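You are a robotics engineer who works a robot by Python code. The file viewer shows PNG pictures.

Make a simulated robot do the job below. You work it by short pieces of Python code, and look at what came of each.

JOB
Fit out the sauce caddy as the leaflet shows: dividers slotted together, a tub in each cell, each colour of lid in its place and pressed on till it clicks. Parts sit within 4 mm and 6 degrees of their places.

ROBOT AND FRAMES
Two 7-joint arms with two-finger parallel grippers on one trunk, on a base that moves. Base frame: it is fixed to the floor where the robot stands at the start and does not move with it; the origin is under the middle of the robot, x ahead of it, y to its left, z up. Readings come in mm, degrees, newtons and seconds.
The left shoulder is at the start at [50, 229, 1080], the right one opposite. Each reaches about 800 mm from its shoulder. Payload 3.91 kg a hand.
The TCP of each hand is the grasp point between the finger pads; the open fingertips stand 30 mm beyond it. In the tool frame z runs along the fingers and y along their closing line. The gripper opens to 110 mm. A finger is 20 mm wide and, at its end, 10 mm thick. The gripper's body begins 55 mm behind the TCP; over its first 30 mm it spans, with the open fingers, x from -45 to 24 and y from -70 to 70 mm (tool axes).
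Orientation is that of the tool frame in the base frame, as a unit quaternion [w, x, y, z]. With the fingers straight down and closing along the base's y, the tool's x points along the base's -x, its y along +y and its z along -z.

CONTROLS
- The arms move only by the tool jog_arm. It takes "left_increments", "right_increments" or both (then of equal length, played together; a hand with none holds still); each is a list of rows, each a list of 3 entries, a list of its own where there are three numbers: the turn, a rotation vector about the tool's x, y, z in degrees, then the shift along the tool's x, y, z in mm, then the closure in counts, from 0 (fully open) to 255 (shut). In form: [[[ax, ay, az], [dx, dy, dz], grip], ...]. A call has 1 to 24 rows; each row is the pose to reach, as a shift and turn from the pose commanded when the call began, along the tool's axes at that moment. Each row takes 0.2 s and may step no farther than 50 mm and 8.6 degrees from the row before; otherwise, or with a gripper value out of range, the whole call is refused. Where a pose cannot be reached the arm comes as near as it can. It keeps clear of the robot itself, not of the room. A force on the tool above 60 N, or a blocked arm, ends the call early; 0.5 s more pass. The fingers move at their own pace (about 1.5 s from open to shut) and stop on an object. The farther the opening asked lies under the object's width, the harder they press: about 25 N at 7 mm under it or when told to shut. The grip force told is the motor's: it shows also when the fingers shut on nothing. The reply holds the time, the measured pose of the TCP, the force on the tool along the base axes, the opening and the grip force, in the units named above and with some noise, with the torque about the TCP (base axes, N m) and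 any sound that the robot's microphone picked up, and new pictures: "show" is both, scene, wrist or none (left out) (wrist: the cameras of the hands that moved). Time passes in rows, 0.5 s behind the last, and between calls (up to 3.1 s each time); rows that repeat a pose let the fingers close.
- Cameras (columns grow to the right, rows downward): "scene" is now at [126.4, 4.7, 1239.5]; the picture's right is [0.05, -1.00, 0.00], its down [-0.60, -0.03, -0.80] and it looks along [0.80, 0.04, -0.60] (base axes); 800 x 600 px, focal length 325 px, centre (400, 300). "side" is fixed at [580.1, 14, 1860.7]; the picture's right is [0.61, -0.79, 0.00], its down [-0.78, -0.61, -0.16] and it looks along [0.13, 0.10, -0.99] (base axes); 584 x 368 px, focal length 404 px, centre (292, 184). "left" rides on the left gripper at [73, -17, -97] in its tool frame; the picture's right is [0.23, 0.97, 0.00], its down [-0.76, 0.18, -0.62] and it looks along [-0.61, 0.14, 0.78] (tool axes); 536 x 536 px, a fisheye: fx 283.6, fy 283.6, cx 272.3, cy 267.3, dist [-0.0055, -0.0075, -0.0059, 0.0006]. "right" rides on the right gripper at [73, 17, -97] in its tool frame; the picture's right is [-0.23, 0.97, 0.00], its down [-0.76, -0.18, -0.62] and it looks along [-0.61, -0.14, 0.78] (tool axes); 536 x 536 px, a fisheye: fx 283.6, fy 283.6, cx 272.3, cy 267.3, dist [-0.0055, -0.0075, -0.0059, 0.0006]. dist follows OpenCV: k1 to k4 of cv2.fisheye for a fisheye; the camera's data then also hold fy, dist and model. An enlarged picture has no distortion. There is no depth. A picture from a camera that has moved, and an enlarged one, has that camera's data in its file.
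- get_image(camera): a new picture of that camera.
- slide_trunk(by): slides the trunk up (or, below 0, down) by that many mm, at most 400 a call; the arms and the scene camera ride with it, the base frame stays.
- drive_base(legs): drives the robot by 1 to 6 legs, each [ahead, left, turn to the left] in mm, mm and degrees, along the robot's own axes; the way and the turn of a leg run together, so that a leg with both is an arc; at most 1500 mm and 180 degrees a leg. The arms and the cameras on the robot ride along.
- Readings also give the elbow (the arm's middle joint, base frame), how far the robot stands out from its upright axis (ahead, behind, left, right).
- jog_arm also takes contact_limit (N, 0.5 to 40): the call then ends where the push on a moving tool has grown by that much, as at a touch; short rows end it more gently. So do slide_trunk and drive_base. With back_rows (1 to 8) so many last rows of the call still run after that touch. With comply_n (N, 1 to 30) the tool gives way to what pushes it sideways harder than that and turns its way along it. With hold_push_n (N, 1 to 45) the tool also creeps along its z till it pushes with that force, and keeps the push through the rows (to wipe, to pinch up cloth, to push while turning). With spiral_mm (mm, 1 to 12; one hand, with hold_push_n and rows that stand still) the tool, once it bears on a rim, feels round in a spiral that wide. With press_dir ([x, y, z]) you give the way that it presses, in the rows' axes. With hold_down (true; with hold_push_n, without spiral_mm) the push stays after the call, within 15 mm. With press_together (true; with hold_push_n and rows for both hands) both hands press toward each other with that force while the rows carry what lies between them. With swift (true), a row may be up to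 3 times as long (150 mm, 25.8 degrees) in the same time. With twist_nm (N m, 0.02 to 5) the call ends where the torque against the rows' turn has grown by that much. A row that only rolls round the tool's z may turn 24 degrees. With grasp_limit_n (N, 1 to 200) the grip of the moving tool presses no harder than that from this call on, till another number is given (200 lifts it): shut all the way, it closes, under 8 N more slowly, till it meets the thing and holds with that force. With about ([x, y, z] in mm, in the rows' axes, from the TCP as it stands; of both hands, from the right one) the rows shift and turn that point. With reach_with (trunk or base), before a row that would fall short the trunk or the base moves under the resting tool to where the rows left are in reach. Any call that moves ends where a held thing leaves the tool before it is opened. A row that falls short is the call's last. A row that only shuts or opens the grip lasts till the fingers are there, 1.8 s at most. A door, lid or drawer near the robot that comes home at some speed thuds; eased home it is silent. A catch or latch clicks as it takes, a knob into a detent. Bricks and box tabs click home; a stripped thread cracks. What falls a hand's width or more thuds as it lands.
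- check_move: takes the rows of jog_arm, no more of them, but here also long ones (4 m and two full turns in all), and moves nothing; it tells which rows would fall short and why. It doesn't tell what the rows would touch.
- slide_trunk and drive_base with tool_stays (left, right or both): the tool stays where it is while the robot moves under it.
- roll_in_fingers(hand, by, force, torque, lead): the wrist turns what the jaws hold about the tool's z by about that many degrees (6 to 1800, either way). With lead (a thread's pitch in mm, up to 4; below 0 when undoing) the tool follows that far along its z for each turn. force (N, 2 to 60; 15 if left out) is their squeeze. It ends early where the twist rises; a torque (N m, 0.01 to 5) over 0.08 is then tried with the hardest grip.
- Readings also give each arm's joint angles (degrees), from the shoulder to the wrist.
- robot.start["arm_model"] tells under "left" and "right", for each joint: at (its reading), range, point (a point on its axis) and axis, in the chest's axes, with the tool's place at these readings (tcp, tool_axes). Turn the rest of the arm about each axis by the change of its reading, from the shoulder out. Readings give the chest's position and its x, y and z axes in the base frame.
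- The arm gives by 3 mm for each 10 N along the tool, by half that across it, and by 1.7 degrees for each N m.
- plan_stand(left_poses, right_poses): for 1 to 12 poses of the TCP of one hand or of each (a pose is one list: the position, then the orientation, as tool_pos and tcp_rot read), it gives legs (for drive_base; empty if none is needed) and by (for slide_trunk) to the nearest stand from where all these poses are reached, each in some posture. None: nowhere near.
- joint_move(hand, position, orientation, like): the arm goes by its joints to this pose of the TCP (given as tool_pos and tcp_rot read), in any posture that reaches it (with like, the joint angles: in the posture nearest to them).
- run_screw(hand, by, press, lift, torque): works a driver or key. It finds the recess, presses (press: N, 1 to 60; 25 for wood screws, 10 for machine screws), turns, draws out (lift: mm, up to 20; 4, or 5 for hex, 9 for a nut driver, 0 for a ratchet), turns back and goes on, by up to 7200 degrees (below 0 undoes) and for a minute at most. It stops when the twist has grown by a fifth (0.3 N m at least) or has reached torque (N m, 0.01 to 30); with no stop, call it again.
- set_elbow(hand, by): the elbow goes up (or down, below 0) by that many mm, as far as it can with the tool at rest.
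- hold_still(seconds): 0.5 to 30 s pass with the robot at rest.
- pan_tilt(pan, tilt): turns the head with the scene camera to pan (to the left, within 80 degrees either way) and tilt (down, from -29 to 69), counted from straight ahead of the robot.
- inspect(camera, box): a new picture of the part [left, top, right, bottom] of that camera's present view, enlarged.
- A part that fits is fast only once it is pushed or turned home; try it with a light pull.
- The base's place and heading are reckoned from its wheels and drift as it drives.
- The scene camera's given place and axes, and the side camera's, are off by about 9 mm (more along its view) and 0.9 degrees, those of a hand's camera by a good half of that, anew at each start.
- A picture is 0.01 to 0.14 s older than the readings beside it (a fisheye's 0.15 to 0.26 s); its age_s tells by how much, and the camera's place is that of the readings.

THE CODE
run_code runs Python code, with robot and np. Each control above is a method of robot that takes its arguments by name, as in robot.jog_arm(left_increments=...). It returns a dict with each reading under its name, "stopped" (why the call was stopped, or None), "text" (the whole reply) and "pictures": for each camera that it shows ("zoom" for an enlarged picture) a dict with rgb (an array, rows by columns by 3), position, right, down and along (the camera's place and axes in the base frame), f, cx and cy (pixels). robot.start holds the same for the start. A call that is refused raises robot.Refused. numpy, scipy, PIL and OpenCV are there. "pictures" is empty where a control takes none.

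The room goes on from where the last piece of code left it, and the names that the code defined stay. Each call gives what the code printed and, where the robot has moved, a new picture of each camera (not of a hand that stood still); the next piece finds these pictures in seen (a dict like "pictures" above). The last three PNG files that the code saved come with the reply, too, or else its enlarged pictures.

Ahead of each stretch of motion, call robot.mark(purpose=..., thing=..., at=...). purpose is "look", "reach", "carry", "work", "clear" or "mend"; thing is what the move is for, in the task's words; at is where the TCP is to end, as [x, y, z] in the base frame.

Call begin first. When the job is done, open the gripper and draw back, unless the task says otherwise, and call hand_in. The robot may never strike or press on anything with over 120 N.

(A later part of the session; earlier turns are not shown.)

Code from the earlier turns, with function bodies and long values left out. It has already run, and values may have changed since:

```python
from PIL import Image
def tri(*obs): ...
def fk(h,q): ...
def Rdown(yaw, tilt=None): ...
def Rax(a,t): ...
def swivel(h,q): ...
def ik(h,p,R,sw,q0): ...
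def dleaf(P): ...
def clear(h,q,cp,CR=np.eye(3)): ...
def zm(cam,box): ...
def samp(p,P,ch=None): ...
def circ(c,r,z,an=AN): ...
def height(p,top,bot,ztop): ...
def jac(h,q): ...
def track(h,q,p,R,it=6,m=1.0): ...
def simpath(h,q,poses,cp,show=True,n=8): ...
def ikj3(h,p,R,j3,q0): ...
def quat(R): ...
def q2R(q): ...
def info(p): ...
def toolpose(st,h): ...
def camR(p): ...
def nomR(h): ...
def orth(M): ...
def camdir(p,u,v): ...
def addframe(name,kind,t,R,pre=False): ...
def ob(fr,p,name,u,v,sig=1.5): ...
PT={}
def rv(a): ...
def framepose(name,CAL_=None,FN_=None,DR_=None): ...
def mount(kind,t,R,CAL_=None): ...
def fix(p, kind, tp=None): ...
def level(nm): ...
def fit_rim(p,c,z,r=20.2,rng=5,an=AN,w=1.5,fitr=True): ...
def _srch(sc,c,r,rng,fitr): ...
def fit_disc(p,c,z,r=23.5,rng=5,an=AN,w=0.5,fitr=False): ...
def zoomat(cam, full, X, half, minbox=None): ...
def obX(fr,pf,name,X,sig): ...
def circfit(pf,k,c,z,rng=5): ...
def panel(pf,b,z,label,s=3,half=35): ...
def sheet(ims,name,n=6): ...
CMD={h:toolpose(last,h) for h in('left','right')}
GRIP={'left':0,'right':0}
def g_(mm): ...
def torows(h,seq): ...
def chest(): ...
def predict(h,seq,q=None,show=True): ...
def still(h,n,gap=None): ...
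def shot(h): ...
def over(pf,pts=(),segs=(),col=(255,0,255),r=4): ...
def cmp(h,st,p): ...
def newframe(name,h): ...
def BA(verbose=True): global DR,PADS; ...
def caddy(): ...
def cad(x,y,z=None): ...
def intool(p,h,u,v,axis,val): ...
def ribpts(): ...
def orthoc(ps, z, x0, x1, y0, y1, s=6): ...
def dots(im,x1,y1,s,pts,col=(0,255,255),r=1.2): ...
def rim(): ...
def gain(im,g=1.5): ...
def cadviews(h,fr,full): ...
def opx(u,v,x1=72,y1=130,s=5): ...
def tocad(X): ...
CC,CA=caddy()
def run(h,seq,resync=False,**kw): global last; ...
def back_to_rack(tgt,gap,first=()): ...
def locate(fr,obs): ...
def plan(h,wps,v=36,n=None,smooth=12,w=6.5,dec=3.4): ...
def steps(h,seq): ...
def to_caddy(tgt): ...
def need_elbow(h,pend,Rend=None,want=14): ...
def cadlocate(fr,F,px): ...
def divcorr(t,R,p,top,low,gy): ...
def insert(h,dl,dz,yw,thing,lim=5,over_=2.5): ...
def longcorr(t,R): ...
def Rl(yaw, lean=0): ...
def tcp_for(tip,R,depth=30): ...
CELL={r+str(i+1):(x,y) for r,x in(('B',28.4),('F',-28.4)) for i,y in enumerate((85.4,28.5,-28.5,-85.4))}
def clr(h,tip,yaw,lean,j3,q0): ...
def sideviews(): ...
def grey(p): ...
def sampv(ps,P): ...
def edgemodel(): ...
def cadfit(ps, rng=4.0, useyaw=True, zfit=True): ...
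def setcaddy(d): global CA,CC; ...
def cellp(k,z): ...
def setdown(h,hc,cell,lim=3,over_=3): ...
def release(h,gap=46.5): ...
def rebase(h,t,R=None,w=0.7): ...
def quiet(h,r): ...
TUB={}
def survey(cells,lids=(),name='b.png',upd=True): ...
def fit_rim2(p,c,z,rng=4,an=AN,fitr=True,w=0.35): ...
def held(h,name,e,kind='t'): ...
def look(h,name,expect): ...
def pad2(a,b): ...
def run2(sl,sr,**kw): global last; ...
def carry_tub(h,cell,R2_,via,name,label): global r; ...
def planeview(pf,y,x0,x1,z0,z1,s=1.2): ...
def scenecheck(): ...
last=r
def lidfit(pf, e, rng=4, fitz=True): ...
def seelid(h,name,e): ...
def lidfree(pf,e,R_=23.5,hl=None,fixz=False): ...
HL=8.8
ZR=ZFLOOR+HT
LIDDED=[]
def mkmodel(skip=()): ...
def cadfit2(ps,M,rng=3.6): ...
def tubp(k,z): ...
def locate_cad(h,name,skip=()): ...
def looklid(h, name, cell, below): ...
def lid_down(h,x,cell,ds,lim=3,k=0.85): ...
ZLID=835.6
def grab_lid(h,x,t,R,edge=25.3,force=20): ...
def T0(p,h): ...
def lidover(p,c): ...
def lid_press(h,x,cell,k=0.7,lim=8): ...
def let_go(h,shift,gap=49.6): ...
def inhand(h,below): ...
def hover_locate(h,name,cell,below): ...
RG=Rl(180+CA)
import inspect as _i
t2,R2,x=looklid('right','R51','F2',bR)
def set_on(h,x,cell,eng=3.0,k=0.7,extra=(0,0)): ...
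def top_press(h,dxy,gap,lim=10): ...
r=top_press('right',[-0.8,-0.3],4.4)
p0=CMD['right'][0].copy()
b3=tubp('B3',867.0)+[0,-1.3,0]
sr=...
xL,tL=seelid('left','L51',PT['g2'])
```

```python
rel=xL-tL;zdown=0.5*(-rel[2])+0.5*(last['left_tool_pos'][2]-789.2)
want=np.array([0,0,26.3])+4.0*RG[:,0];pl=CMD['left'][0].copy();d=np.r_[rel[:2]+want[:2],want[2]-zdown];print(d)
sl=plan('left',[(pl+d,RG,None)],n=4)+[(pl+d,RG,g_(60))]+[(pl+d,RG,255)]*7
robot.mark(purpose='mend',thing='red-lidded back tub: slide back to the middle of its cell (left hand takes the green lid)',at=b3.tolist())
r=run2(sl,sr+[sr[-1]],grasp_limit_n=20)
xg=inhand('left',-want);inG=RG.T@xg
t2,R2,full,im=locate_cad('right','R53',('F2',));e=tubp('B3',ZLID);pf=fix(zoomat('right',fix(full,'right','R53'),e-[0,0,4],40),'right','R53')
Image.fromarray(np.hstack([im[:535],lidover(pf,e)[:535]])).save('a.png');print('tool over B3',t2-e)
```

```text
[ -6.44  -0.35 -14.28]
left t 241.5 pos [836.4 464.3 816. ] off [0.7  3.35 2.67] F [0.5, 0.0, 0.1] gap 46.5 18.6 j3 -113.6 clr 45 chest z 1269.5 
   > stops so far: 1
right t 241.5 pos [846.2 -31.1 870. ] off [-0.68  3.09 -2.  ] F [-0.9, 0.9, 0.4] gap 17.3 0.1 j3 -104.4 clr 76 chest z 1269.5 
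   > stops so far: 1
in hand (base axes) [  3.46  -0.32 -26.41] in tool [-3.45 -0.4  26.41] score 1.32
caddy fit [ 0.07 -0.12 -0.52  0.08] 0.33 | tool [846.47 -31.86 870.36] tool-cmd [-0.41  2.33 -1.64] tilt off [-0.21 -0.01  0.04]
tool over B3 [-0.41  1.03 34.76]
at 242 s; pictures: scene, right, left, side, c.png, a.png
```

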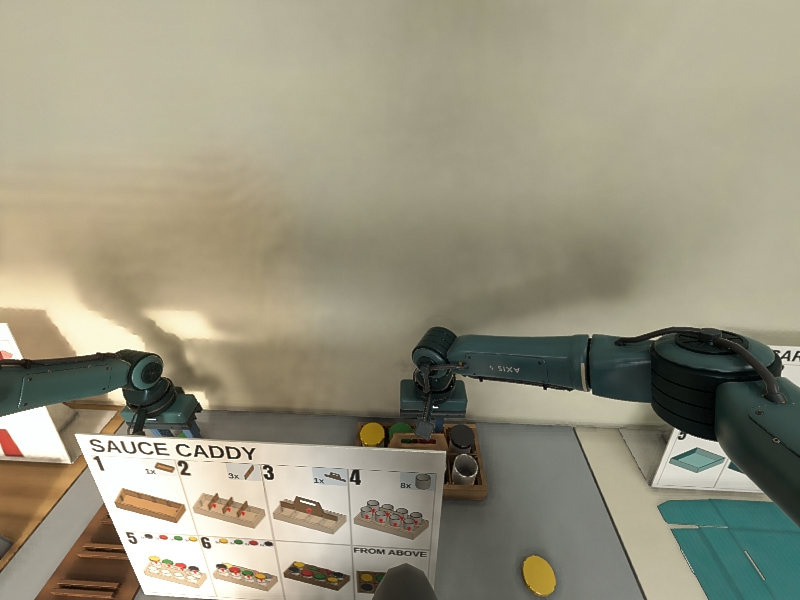

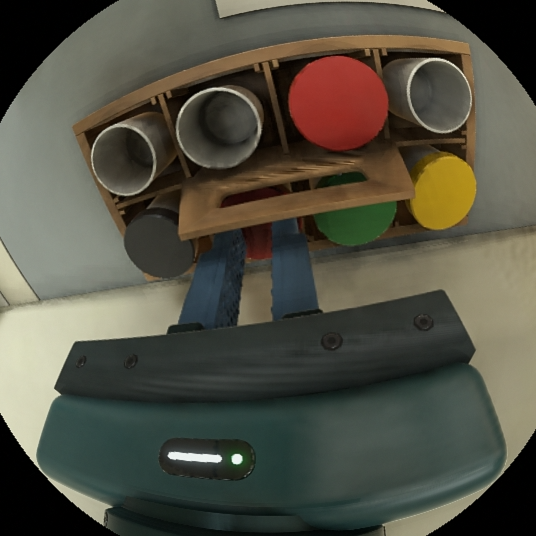

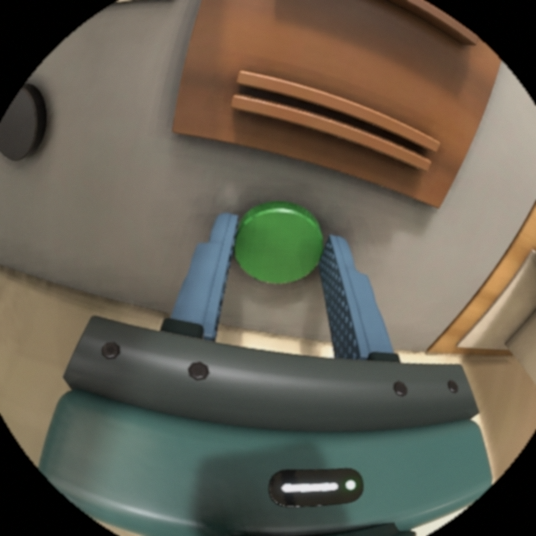

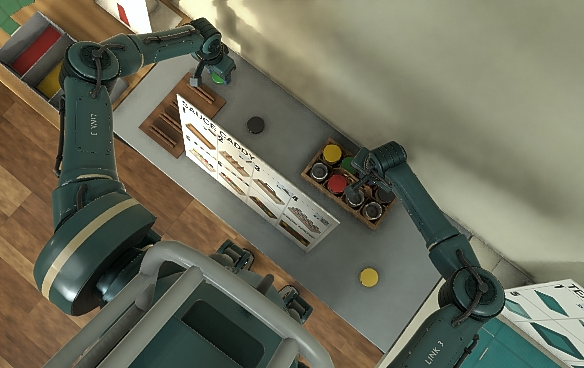

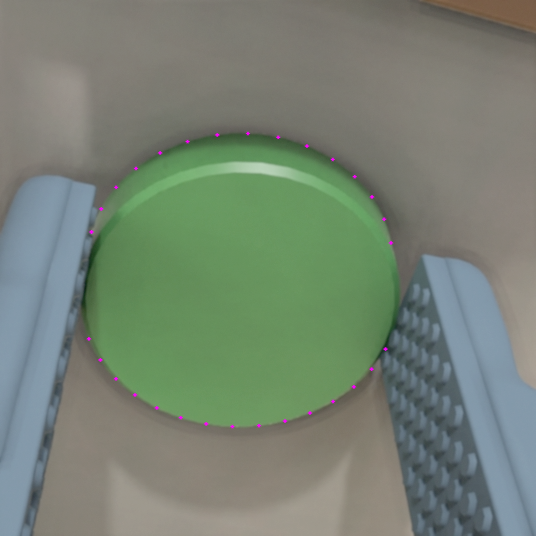

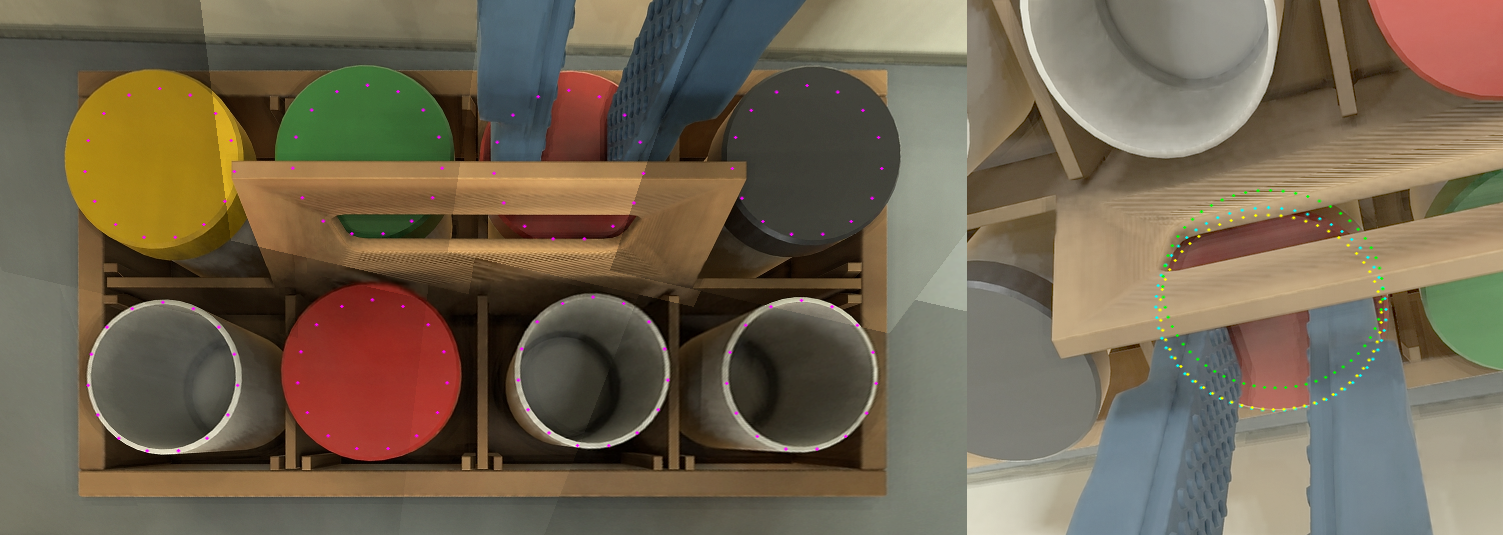

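```python
p0=CMD['right'][0].copy();R0=CMD['right'][1];g=GRIP['right'];dv=rv([0,0,CA])@np.array([0.6,-5.6,0]);dz=np.array([0,0,-2.6])
seq=[(p0+dz*.8,R0,g),(p0+dz,R0,g),(p0+dz,R0,g),(p0+dz,R0,g)]+[(p0+dz+dv*f,R0,g) for f in (.15,.4,.65,.88,1)]
r=run('right',seq,hold_push_n=3);print(r['text'][-600:])
t2,R2,full,im=locate_cad('right','R54',('F2',));e=tubp('B3',ZLID)+dv;pf=fix(zoomat('right',fix(full,'right','R54'),e-[0,0,4],40),'right','R54')
Image.fromarray(np.hstack([im[:535],lidover(pf,e)[:535]])).save('a.png');print('tool over B3 target',t2-e)
```

```text
right t 243.7 pos [847.4 -37.8 867.7] off [-0.21  1.97 -1.7 ] F [-1.0, 1.5, 1.2] gap 17.4 0.0 j3 -104.6 clr 78 chest z 1269.5 
   > stops so far: 1
.012, 1.0, 0.0]
right_wrist_force: [-1.0, 1.5, 1.2]
right_wrist_torque: [0.05, 0.02, 0.0]
right_finger_gap: 17.4
right_finger_force: 0.0
right_joint angles: [73.0, 13.7, -104.6, 72.2, -101.0, 67.8, -118.9]
right_elbow: [701.6, -270.7, 1173.4]
right joints allow a turn about the tool's z of: [320.0, -50.0]
trunk travel left (down, up): [-489.0, 14.0]
robot x, y, heading: [360.0, 12.6, -0.1]
stands out: [530.0, 295.0, 531.0, 353.0]
chest position: [363.2, 11.0, 1269.5]
chest axes: [[1.0, -0.0033, 0.0002], [0.0033, 1.0, -0.0001], [-0.0002, 0.0001, 1.0]]
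head pan, tilt: [2.8, 37.0]
stops so far: 1
caddy fit [-0.29  0.06  0.85  0.01] 0.33 | tool [847.16 -36.57 866.36] tool-cmd [-0.45  3.21 -3.04] tilt off [0.01 0.05 0.15]
tool over B3 target [-0.45  1.91 30.76]
at 244 s; pictures: scene, right, side, a.png
```

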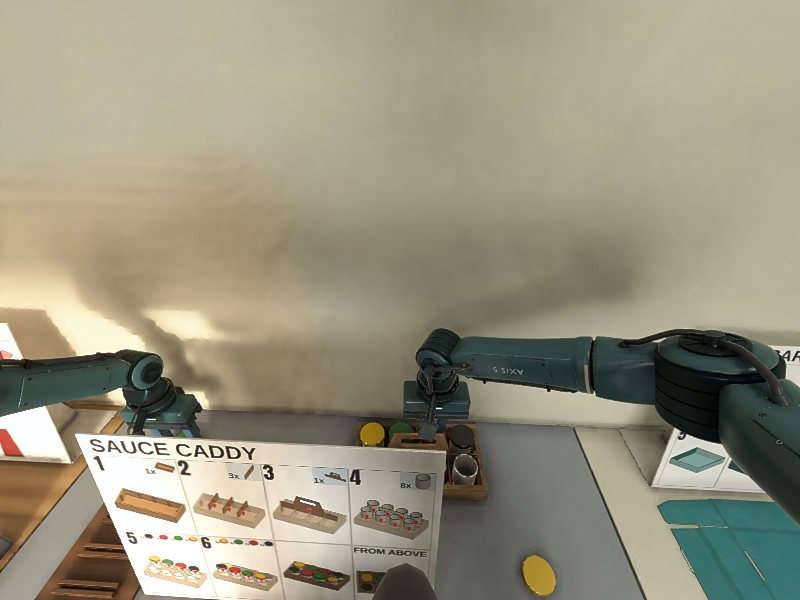

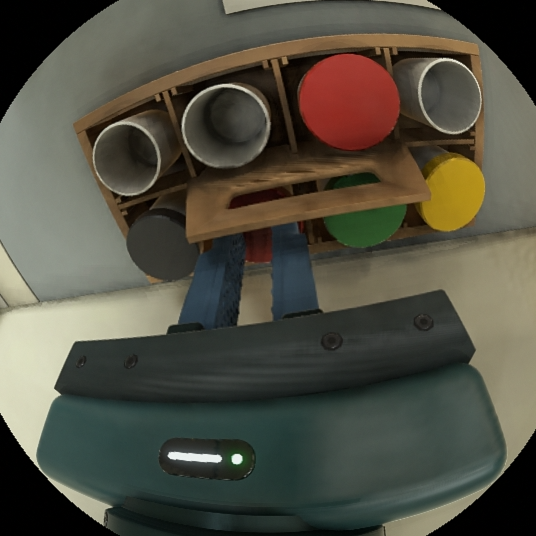

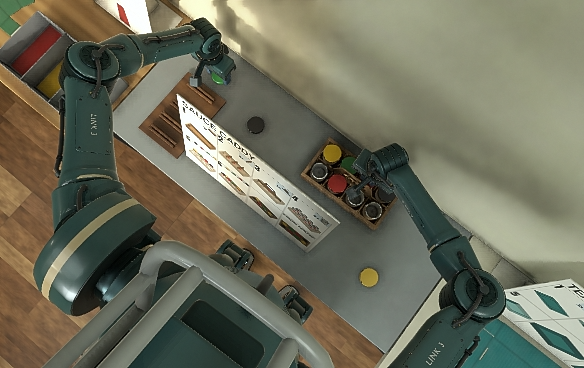

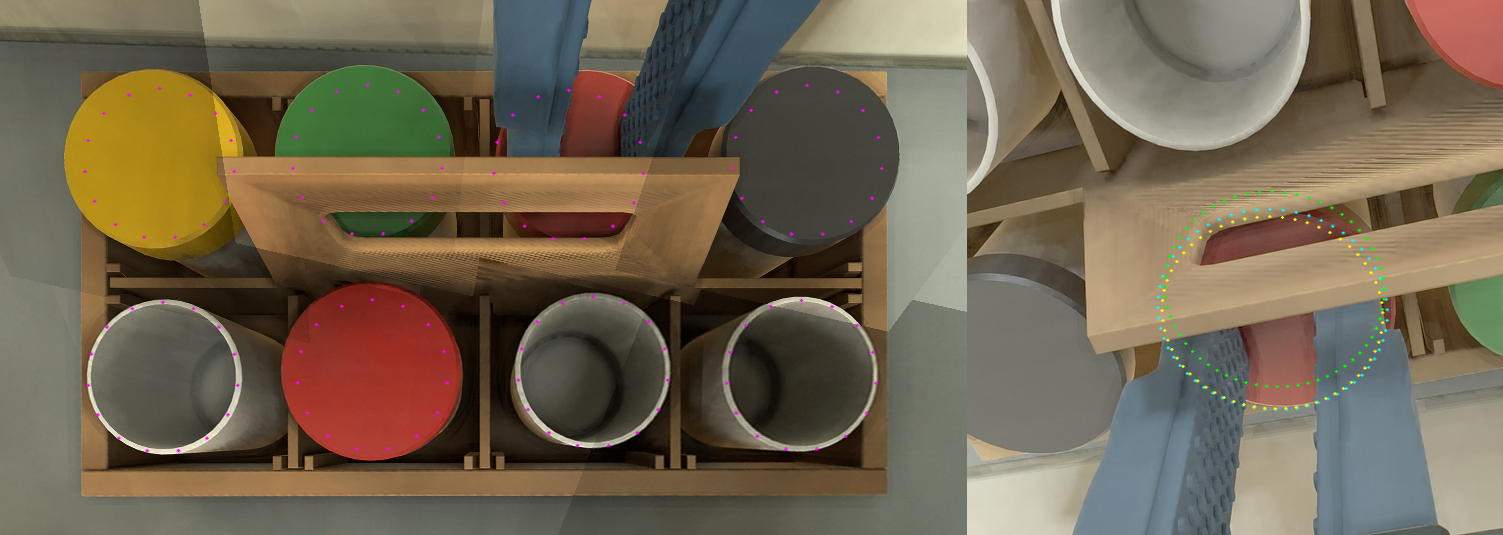

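```python
TUB['B3']=np.array(CELL['B3'])+[-0.8,1.5]
SV=sideviews();Image.fromarray(gain(orthoc(SV,ZLID,-72,72,-130,130,4),1.3)).save('b.png')
# plans: right to the yellow lid, left with the green lid to F3
rebase('right',t2,w=0.8)
RY=Rl(220,0);tgY=tcp_for(PT['y1']-[0,0,7],RY);p0=CMD['right'][0].copy()
sr=plan('right',[(p0+[0,0,14],None,None),(p0+[3,-30,30],None,None),(p0+[0,-85,36],None,60),(np.r_[tgY[0]+75,tgY[1]+5,893],Rl(210),None),(tgY+[0,0,45],RY,None),(tgY+[0,0,14],RY,None)],smooth=12)
print(np.round([tocad(s[0])+[0,0,818.6] for s in sr],0).tolist(),[s[2] for s in sr],steps('right',sr));predict('right',sr)
RF3=Rl(180+CA+28,0);bG=RF3@inG;hovG=tubp('F3',ZR+6+HL)-bG;pl=CMD['left'][0].copy();print(hovG)
sl=plan('left',[(pl+[0,-3,45],None,None),(np.r_[825,380,884],None,None),(np.r_[795,170,886],None,None),(np.r_[786,90,886],Rl(192),None),(hovG+[-1,22,10],RF3,None),(hovG,RF3,None)],smooth=14,v=42)
print(np.round([tocad(s[0])+[0,0,818.6] for s in sl],0).tolist(),steps('left',sl));predict('left',sl)
```

```text
[[28.0, -30.0, 877.0], [29.0, -53.0, 894.0], [28.0, -88.0, 900.0], [16.0, -116.0, 902.0], [-10.0, -132.0, 900.0], [-37.0, -147.0, 898.0], [-65.0, -162.0, 896.0], [-92.0, -175.0, 892.0], [-124.0, -179.0, 879.0], [-155.0, -181.0, 863.0], [-169.0, -181.0, 843.0], [-170.0, -181.0, 828.0], [-170.0, -181.0, 826.0]] [216, 216, 116, 116, 116, 116, 116, 116, 116, 116, 116, 116, 116] (np.float64(35.4), np.float64(6.5))
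predict: clear [75, 73, 81, 89, 93, 97, 94, 99, 83, 78, 79, 79, 79] err 0.0 q [  69.   49. -120.  118. -129.   59. -137.] sw 15
[788.25 -42.03 874.01]
[[28.0, 470.0, 826.0], [26.0, 461.0, 857.0], [21.0, 425.0, 873.0], [14.0, 386.0, 883.0], [8.0, 345.0, 884.0], [1.0, 305.0, 885.0], [-6.0, 264.0, 885.0], [-13.0, 223.0, 886.0], [-19.0, 183.0, 886.0], [-25.0, 142.0, 886.0], [-30.0, 101.0, 886.0], [-31.0, 60.0, 885.0], [-31.0, 20.0, 885.0], [-32.0, -12.0, 881.0], [-31.0, -28.0, 875.0], [-31.0, -31.0, 874.0]] (np.float64(41.2), np.float64(6.3))
predict: clear [47, 55, 45, 37, 33, 34, 35, 29, 24, 21, 20, 24, 30, 35, 32, 31] err 0.0 q [  75.    1. -109.   74.   80.  -68.  107.] sw 6
at 244 s; pictures: b.png
```

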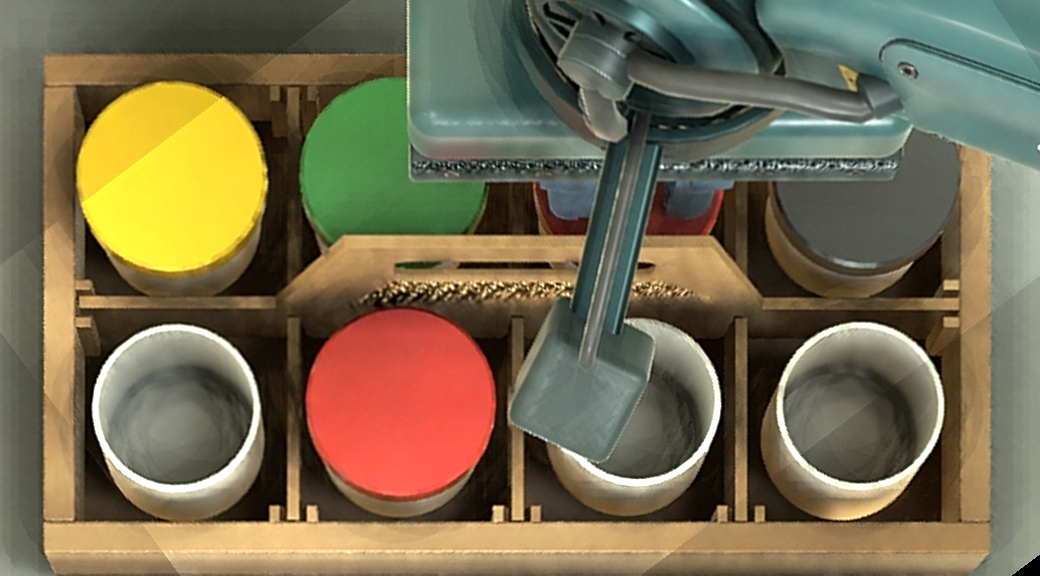

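```python
RY=Rl(224,0);tgY=tcp_for(PT['y1']-[0,0,7],RY);p0=CMD['right'][0].copy()
sr=plan('right',[(p0+[0,0,16],None,None),(p0+[3,-30,32],None,None),(p0+[0,-85,36],None,60),(np.r_[tgY[0]+75,tgY[1]+5,893],Rl(212),None),(tgY+[0,0,45],RY,None),(tgY+[0,0,15],RY,None)],smooth=10,n=15)
RF3=Rl(180+CA+25,0);bG=RF3@inG;hovG=tubp('F3',ZR+6+HL)-bG;pl=CMD['left'][0].copy()
rebase('left',toolpose(last,'left')[0],w=0.6);pl=CMD['left'][0].copy()
sl=plan('left',[(pl+[0,-3,45],None,None),(np.r_[825,380,884],None,None),(np.r_[793,170,886],None,None),(np.r_[782.5,80,885],Rl(186),None),(np.r_[783.5,5,884],Rl(192),None),(hovG+[-3,8,6],Rl(203),None),(hovG,RF3,None)],smooth=10,n=18)
print(np.round([tocad(s[0])+[0,0,818.6] for s in sl],0).tolist(),steps('left',sl),steps('right',sr));ql,cl,el=predict('left',sl);qr,cr,er=predict('right',sr)
print([round(float(np.degrees(np.arctan2(s[1][1,0],s[1][0,0]))%360)) for s in sl]);print(np.round([tocad(s[0])+[0,0,818.6] for s in sr[:5]],0).tolist())
if cl>=14 and cr>=14:
    robot.mark(purpose='carry',thing='green lid to the third front tub (right hand goes for the yellow lid)',at=hovG.tolist())
    r=run2(sl+[sl[-1]],sr)
    t2,R2,x=looklid('left','L55','F3',bG)
```

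```text
[[28.0, 472.0, 827.0], [27.0, 466.0, 858.0], [22.0, 434.0, 871.0], [16.0, 398.0, 881.0], [10.0, 361.0, 884.0], [3.0, 324.0, 885.0], [-3.0, 286.0, 885.0], [-10.0, 249.0, 885.0], [-16.0, 212.0, 886.0], [-23.0, 174.0, 886.0], [-28.0, 137.0, 886.0], [-33.0, 99.0, 885.0], [-35.0, 62.0, 885.0], [-35.0, 24.0, 884.0], [-35.0, -3.0, 882.0], [-34.0, -22.0, 879.0], [-32.0, -29.0, 875.0], [-31.0, -31.0, 874.0]] (np.float64(37.8), np.float64(5.9)) (np.float64(30.9), np.float64(5.6))
predict: clear [49, 58, 48, 39, 33, 33, 34, 31, 26, 21, 17, 14, 15, 17, 27, 33, 31, 31] err 0.0 q [  75.    1. -109.   74.   80.  -68.  104.] sw 6
predict: clear [75, 72, 77, 88, 90, 95, 97, 94, 101, 90, 80, 79, 80, 80, 80] err 0.0 q [  69.   49. -121.  118. -129.   59. -140.] sw 16
[181, 181, 181, 181, 181, 181, 181, 181, 181, 182, 184, 186, 188, 192, 197, 203, 206, 206]
[[28.0, -29.0, 876.0], [29.0, -46.0, 893.0], [29.0, -76.0, 900.0], [25.0, -106.0, 902.0], [8.0, -122.0, 901.0]]
left t 247.7 pos [791.6 -42.2 870. ] off [ 3.42 -0.34 -4.01] F [0.2, -0.9, 0.1] gap 46.5 18.3 j3 -109.1 clr 32 chest z 1270.0 
   > stops so far: 1
right t 247.7 pos [ 653.1 -195.2  825.3] off [-0.16  0.5  -1.31] F [-0.5, -0.3, 0.4] gap 60.0 0.0 j3 -119.7 clr 80 chest z 1270.0 
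   > stops so far: 1
caddy fit [-0.33 -0.17 -0.57 -0.07] 0.28 | tool [791.46 -42.34 871.14] tool-cmd [ 3.28 -0.48 -2.87] tilt off [ 0.04 -0.04  0.19]
lid edge [794.56 -41.06 844.68] in tool [-3.32 -0.25 26.46] score 1.4 | off the tub [ 3.1  -0.37] bottom above rim 3.1
at 248 s; pictures: scene, right, left, side, a.png
```

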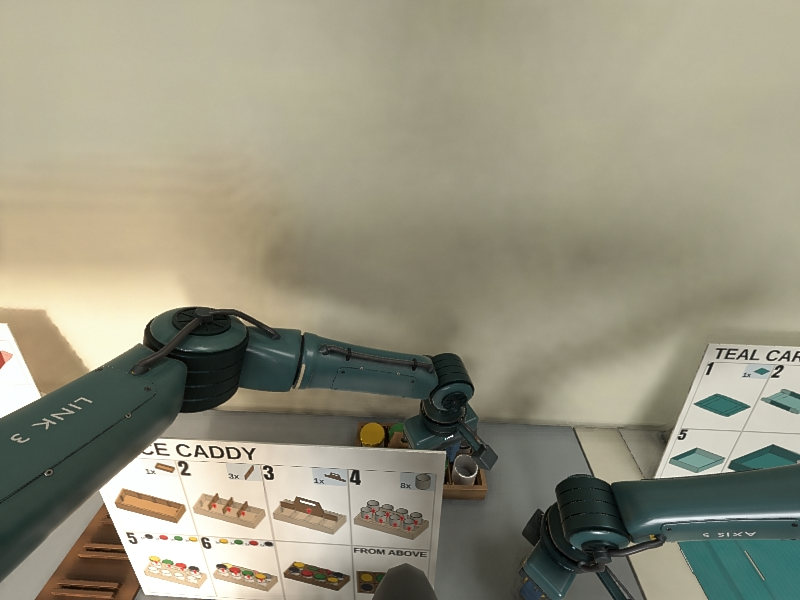

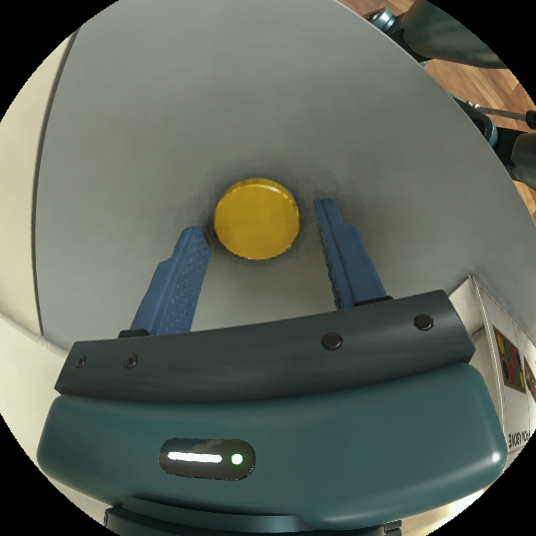

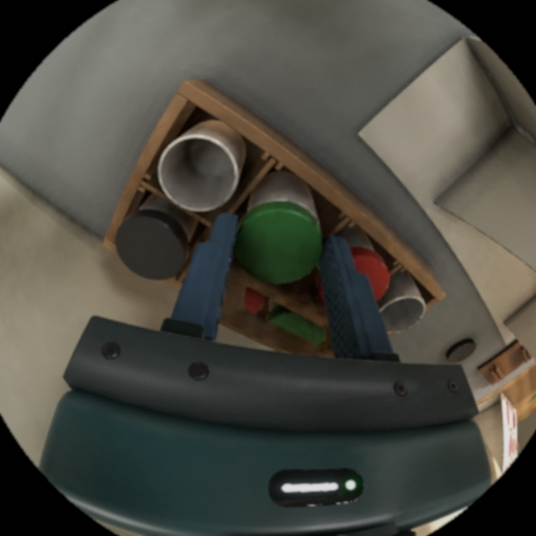

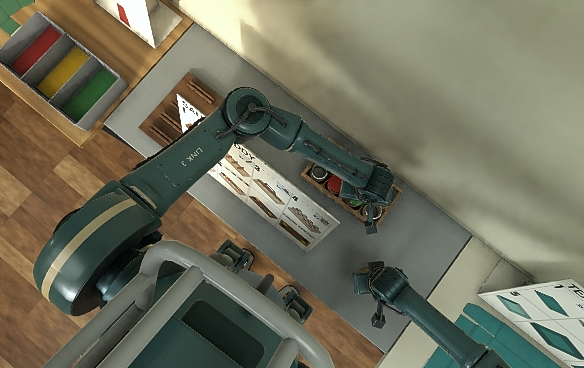

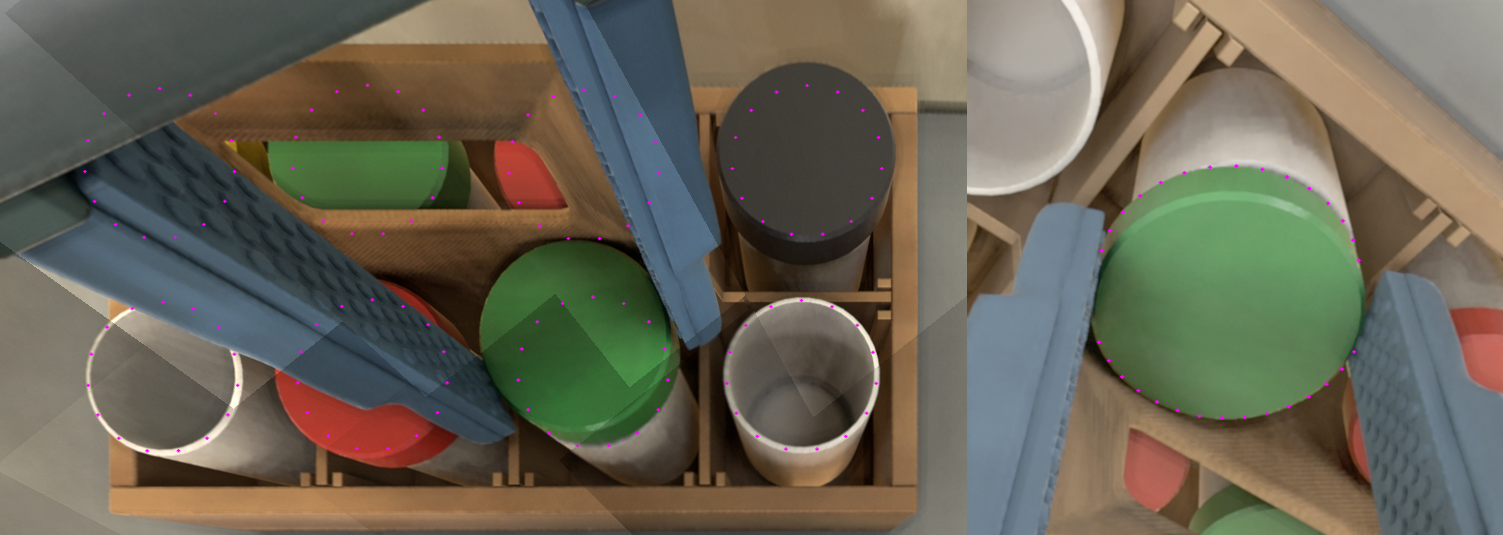

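```python
rebase('left',t2,w=1.0);bG=x-t2
p0,Rn=CMD['left'][0].copy(),CMD['left'][1];dl=np.r_[(tubp('F3',0)-x)[:2],-0.3]
r=run('left',[(p0+dl*.6,Rn,255),(p0+dl,Rn,255),(p0+dl,Rn,255)])
t2,R2,x=looklid('left','L56','F3',bG)
```

```text
left t 248.7 pos [787.3 -42.8 871.5] off [-1.06 -0.82  0.66] F [-0.1, 0.6, -0.5] gap 46.5 18.0 j3 -109.2 clr 30 chest z 1270.0 
   > stops so far: 1
caddy fit [0.   0.18 1.26 0.13] 0.26 | tool [787.26 -42.03 870.39] tool-cmd [-1.1  -0.05 -0.45] tilt off [ 0.12 -0.03 -0.07]
lid edge [790.48 -40.81 843.84] in tool [-3.4  -0.37 26.56] score 1.38 | off the tub [-0.97 -0.11] bottom above rim 2.2
at 249 s; pictures: scene, left, side, a.png
```

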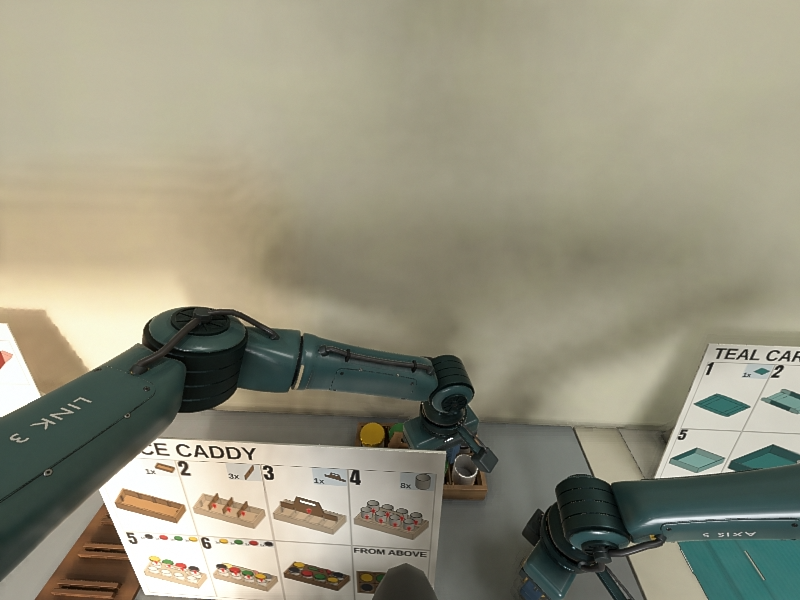

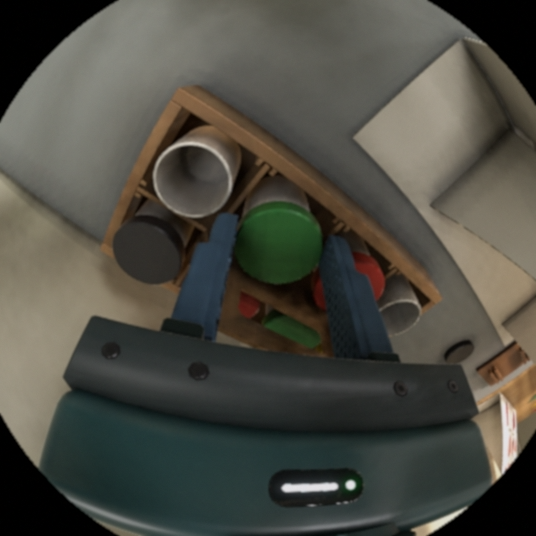

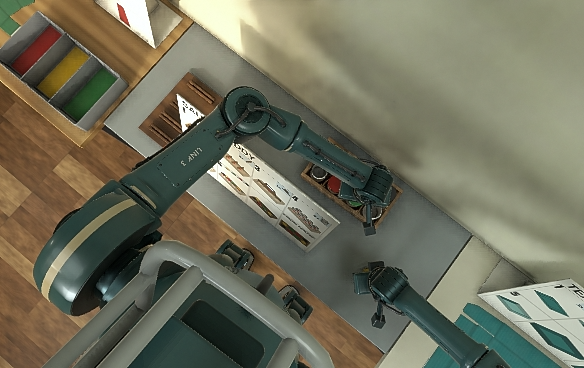

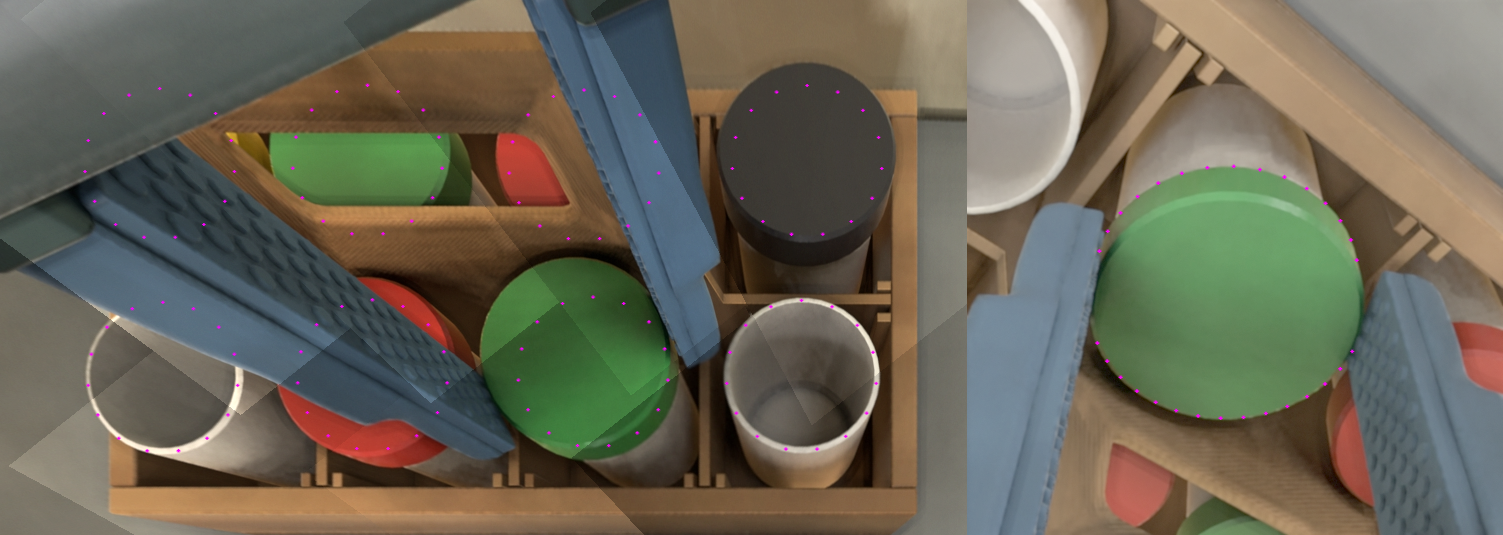

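```python
bG=x-t2
p0,Rn=CMD['left'][0].copy(),CMD['left'][1];dl=np.r_[(tubp('F3',0)-x)[:2]*0.6,0]
r=run('left',[(p0+dl+[0,0,-d],Rn,255) for d in (1.2,3.4,5.4)],contact_limit=4)
if not r['stopped']:
    p0=CMD['left'][0].copy();c=np.r_[bG[:2]*.8,0]
    robot.mark(purpose='work',thing='green lid: press on till it clicks',at=(p0+c+[0,0,1.5]).tolist())
    r=run('left',[(p0,Rn,g_(52)),(p0+[0,0,5],Rn,g_(52)),(p0+[0,0,8.5],Rn,g_(52)),(p0+c*.3+[0,0,9.3],Rn,g_(52)),(p0+c*.8+[0,0,9.3],Rn,g_(17)),(p0+c+[0,0,9.3],Rn,g_(17)),(p0+c+[0,0,9.3],Rn,g_(17))])
    t2,R2,full,im=locate_cad('left','L57',('F2','F3'));e=tubp('F3',ZLID+2.4);pf=fix(zoomat('left',fix(full,'left','L57'),e-[0,0,4],30),'left','L57');xx,s,im2=lidfit(pf,e,rng=3)
    print('lid',xx,xx-tubp('F3',ZLID),s,'tool-lid',t2-xx);Image.fromarray(np.hstack([im[:535],im2[:535]])).save('a.png')
```

```text
left t 249.6 pos [787.7 -41.4 865. ] off [-1.24  0.51 -0.44] F [-0.6, 0.0, -1.1] gap 46.5 18.0 j3 -109.4 clr 27 chest z 1270.0 
   > stops so far: 1
left t 251.6 pos [791.7 -41.5 875.3] off [ 0.18 -0.57  0.56] F [0.5, 0.0, 0.2] gap 16.8 0.0 j3 -108.6 clr 33 chest z 1270.0 
   > stops so far: 1
caddy fit [ 1.09 -0.32  0.37  0.01] 0.31 | tool [790.07 -41.45 874.78] tool-cmd [-1.45 -0.52  0.04] tilt off [ 0.2   0.05 -0.03]
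lid [791.34 -40.73 837.  ] [-0.12 -0.03  1.4 ] 1.1078507900238037 tool-lid [-1.27 -0.72 37.78]
at 252 s; pictures: scene, left, side, a.png
```

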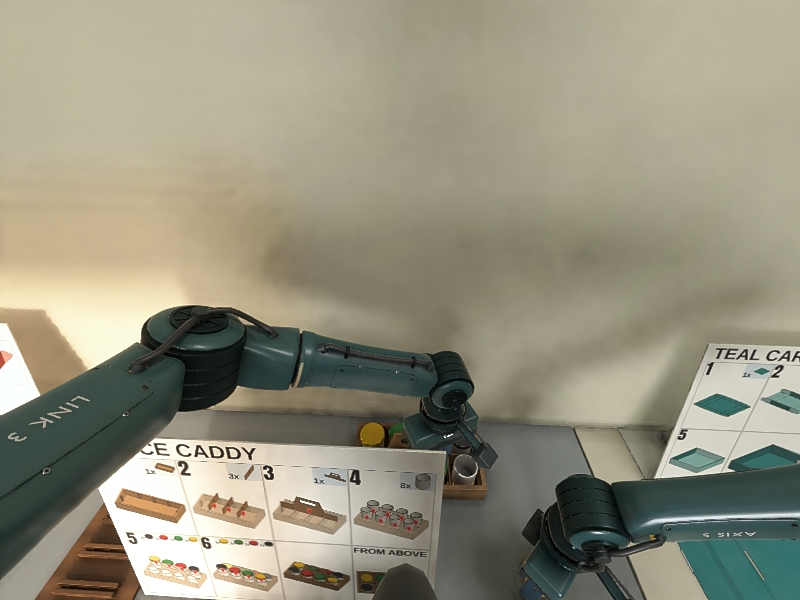

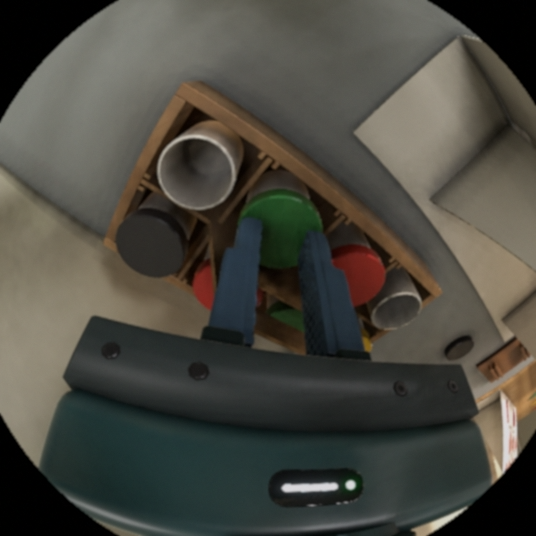

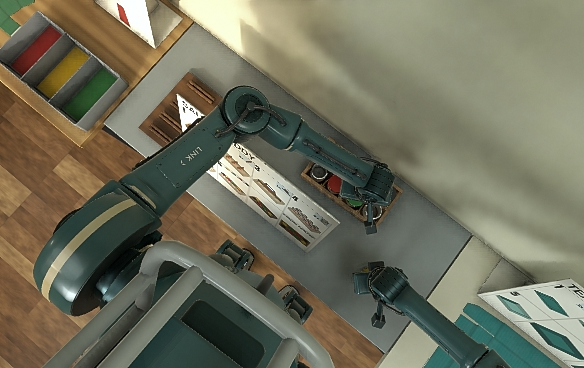

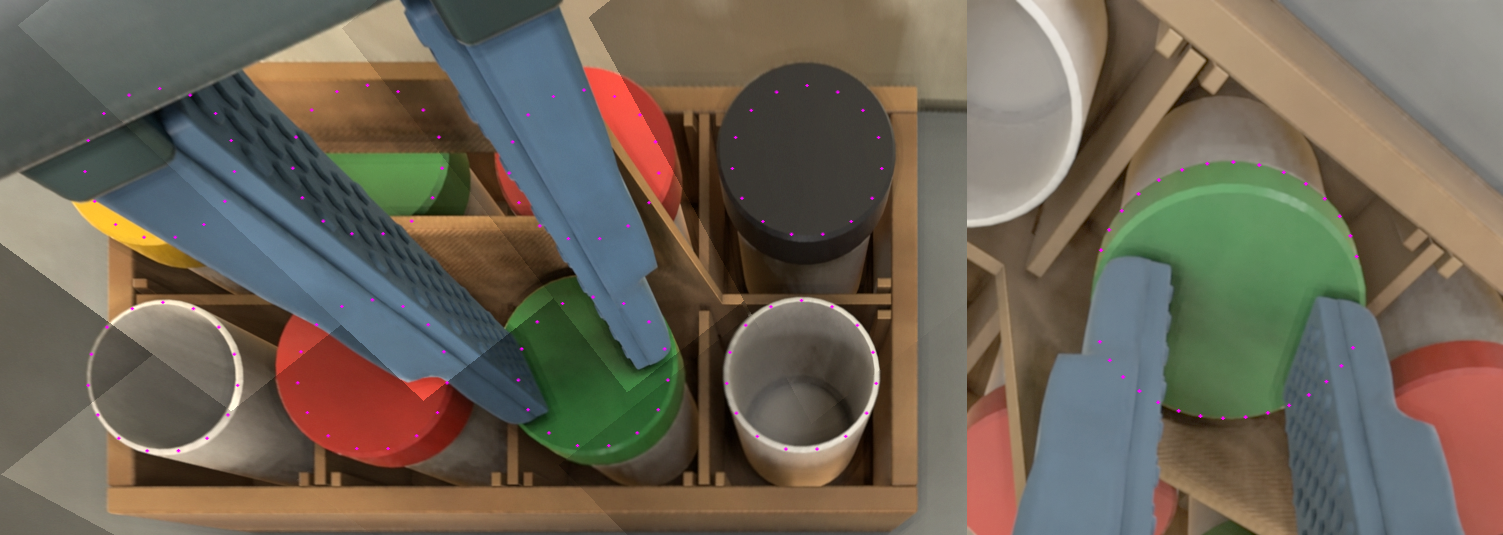

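```python
r=top_press('left',[0.8,0.5],5.8)
xR,tR=seelid('right','R58',PT['y1'])
print(last['left_joint angles'],last['left_elbow']);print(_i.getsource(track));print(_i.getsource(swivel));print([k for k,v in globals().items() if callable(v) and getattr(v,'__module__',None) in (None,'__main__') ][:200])
```

```text
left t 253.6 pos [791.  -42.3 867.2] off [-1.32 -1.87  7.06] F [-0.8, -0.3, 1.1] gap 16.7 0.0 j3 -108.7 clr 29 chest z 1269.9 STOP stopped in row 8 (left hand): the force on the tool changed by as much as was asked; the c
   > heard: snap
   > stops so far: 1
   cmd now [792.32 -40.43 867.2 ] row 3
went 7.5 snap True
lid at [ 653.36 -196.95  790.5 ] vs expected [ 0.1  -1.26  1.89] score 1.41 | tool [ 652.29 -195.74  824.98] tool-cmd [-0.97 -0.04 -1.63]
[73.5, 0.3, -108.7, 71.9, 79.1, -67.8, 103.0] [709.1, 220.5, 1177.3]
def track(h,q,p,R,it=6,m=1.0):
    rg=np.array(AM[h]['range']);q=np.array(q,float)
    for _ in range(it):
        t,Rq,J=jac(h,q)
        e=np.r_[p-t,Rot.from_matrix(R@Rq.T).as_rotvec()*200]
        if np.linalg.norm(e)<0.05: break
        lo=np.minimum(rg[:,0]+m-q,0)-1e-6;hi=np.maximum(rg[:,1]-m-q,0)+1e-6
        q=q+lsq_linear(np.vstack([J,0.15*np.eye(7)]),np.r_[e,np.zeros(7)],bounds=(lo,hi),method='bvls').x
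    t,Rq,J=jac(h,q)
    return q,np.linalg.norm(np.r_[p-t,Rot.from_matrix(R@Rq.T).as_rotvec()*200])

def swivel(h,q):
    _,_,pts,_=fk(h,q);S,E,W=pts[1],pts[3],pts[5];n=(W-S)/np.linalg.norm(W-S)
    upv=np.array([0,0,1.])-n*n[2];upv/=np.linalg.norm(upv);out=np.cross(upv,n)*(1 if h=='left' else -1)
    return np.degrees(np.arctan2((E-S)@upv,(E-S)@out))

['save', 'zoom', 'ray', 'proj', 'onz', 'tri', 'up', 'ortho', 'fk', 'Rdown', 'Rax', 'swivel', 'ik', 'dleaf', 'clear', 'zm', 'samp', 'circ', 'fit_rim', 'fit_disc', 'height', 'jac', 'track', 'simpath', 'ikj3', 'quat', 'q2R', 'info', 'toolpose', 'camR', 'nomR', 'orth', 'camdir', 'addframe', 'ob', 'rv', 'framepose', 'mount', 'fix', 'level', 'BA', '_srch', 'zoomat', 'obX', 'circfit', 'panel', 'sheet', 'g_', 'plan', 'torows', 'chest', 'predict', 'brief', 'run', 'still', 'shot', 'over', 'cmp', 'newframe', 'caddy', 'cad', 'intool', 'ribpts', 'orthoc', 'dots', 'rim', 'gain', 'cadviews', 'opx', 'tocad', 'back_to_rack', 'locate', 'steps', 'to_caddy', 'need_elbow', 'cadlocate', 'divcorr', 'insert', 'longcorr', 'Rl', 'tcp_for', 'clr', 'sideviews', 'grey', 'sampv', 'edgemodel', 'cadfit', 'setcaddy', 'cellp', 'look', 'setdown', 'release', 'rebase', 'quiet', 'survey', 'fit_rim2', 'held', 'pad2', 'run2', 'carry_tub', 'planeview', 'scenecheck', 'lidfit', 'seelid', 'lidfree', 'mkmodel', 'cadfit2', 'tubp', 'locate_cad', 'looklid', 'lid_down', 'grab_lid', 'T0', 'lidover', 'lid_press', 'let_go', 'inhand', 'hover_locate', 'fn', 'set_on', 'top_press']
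at 254 s; pictures: scene, left, side, c.png
```

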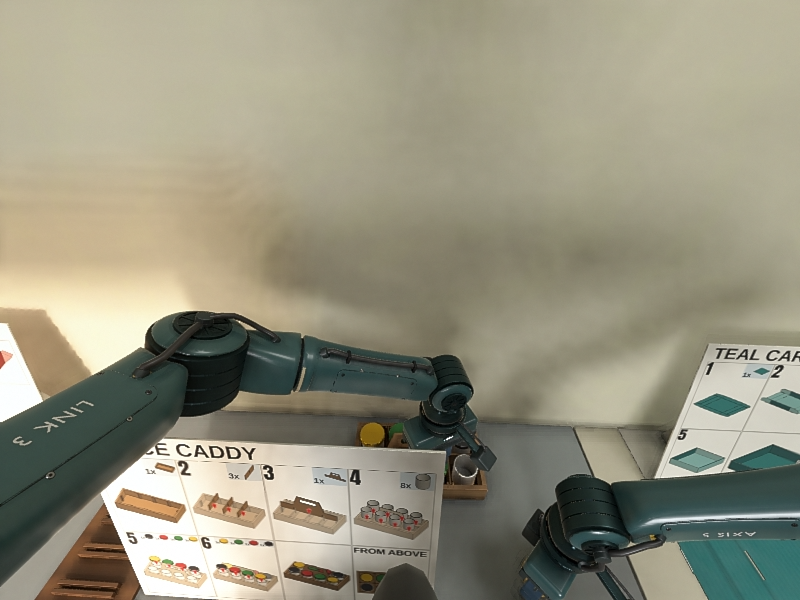

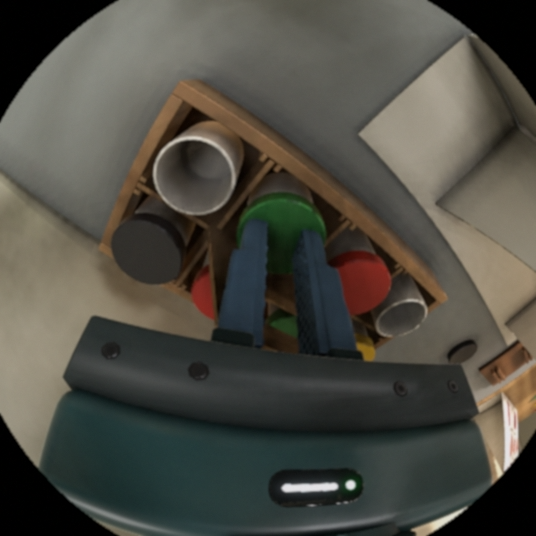

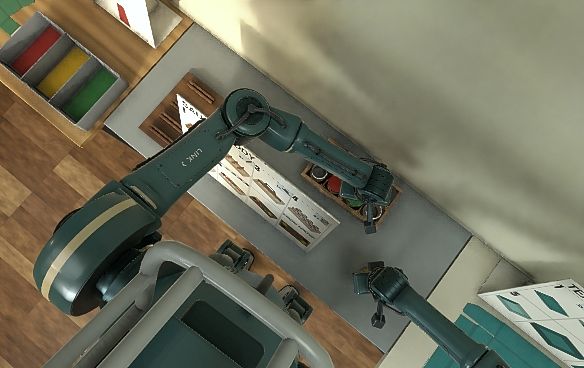

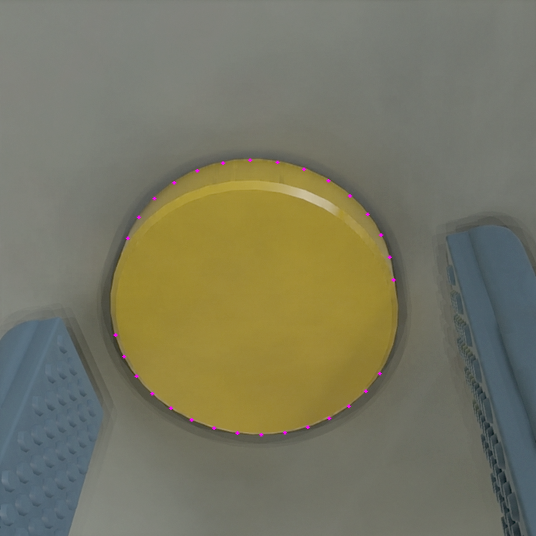

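```python
LIDDED.append('F3')
cp,CR=chest();rebase('left',toolpose(last,'left')[0],w=0.6);p0=CMD['left'][0].copy()
for yaw in (137,160,181,200):
  for lean in (0,8,14):
    R=Rl(yaw,lean);tg=tcp_for(PT['k2']-[0,0,6],R)
    s=plan('left',[(p0+[0,3,16],None,None),(np.r_[792,60,890],Rl(186),60),(np.r_[800,180,890],None,None),(tg+[5,-10,60],R,None),(tg,R,None)])
    q,c,e=predict('left',s,show=False);out=[round(clear('left',q,cp,CR))]
    for j3 in (-125,-135,-145):
        try:
            q2=ikj3('left',CR.T@(tg-cp),CR.T@R,q,j3);q2=q2[0] if isinstance(q2,tuple) else q2;out.append(round(clear('left',q2,cp,CR)))
        except Exception as ex: out.append(str(ex)[:30])
    print(yaw,lean,'path',round(c),'end',out,q.round())
```

```text
137 0 path -11 end [-11, -41, -41, -41] [  76.   46. -121.   88.   78.  -49.    7.]
137 8 path 2 end [2, -41, -41, -41] [  75.   41. -121.   83.   82.  -57.    5.]
137 14 path 10 end [10, -40, -40, -40] [  75.   37. -120.   78.   85.  -63.    4.]
160 0 path -12 end [-12, -41, -41, -41] [  75.   47. -120.   88.   78.  -49.   30.]
160 8 path 1 end [1, -44, -44, -44] [  74.   42. -118.   81.   86.  -58.   23.]
160 14 path 8 end [8, -40, -40, -40] [  73.   38. -117.   75.   91.  -64.   19.]
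181 0 path -14 end [-14, -41, -44, -41] [  74.   47. -118.   88.   77.  -50.   50.]
181 8 path -2 end [-2, -40, -40, -40] [  73.   43. -116.   80.   88.  -57.   40.]
181 14 path 4 end [4, -43, -43, -40] [  72.   40. -115.   73.   95.  -63.   34.]
200 0 path -16 end [-16, -15, -15, -41] [  73.   47. -117.   88.   77.  -51.   69.]
200 8 path -6 end [-6, -40, -40, -40] [  72.   45. -114.   81.   90.  -56.   57.]
200 14 path -1 end [-1, -44, -44, -44] [  70.   43. -112.   74.   98.  -61.   49.]
at 254 s; pictures: none, as the robot has not moved
```

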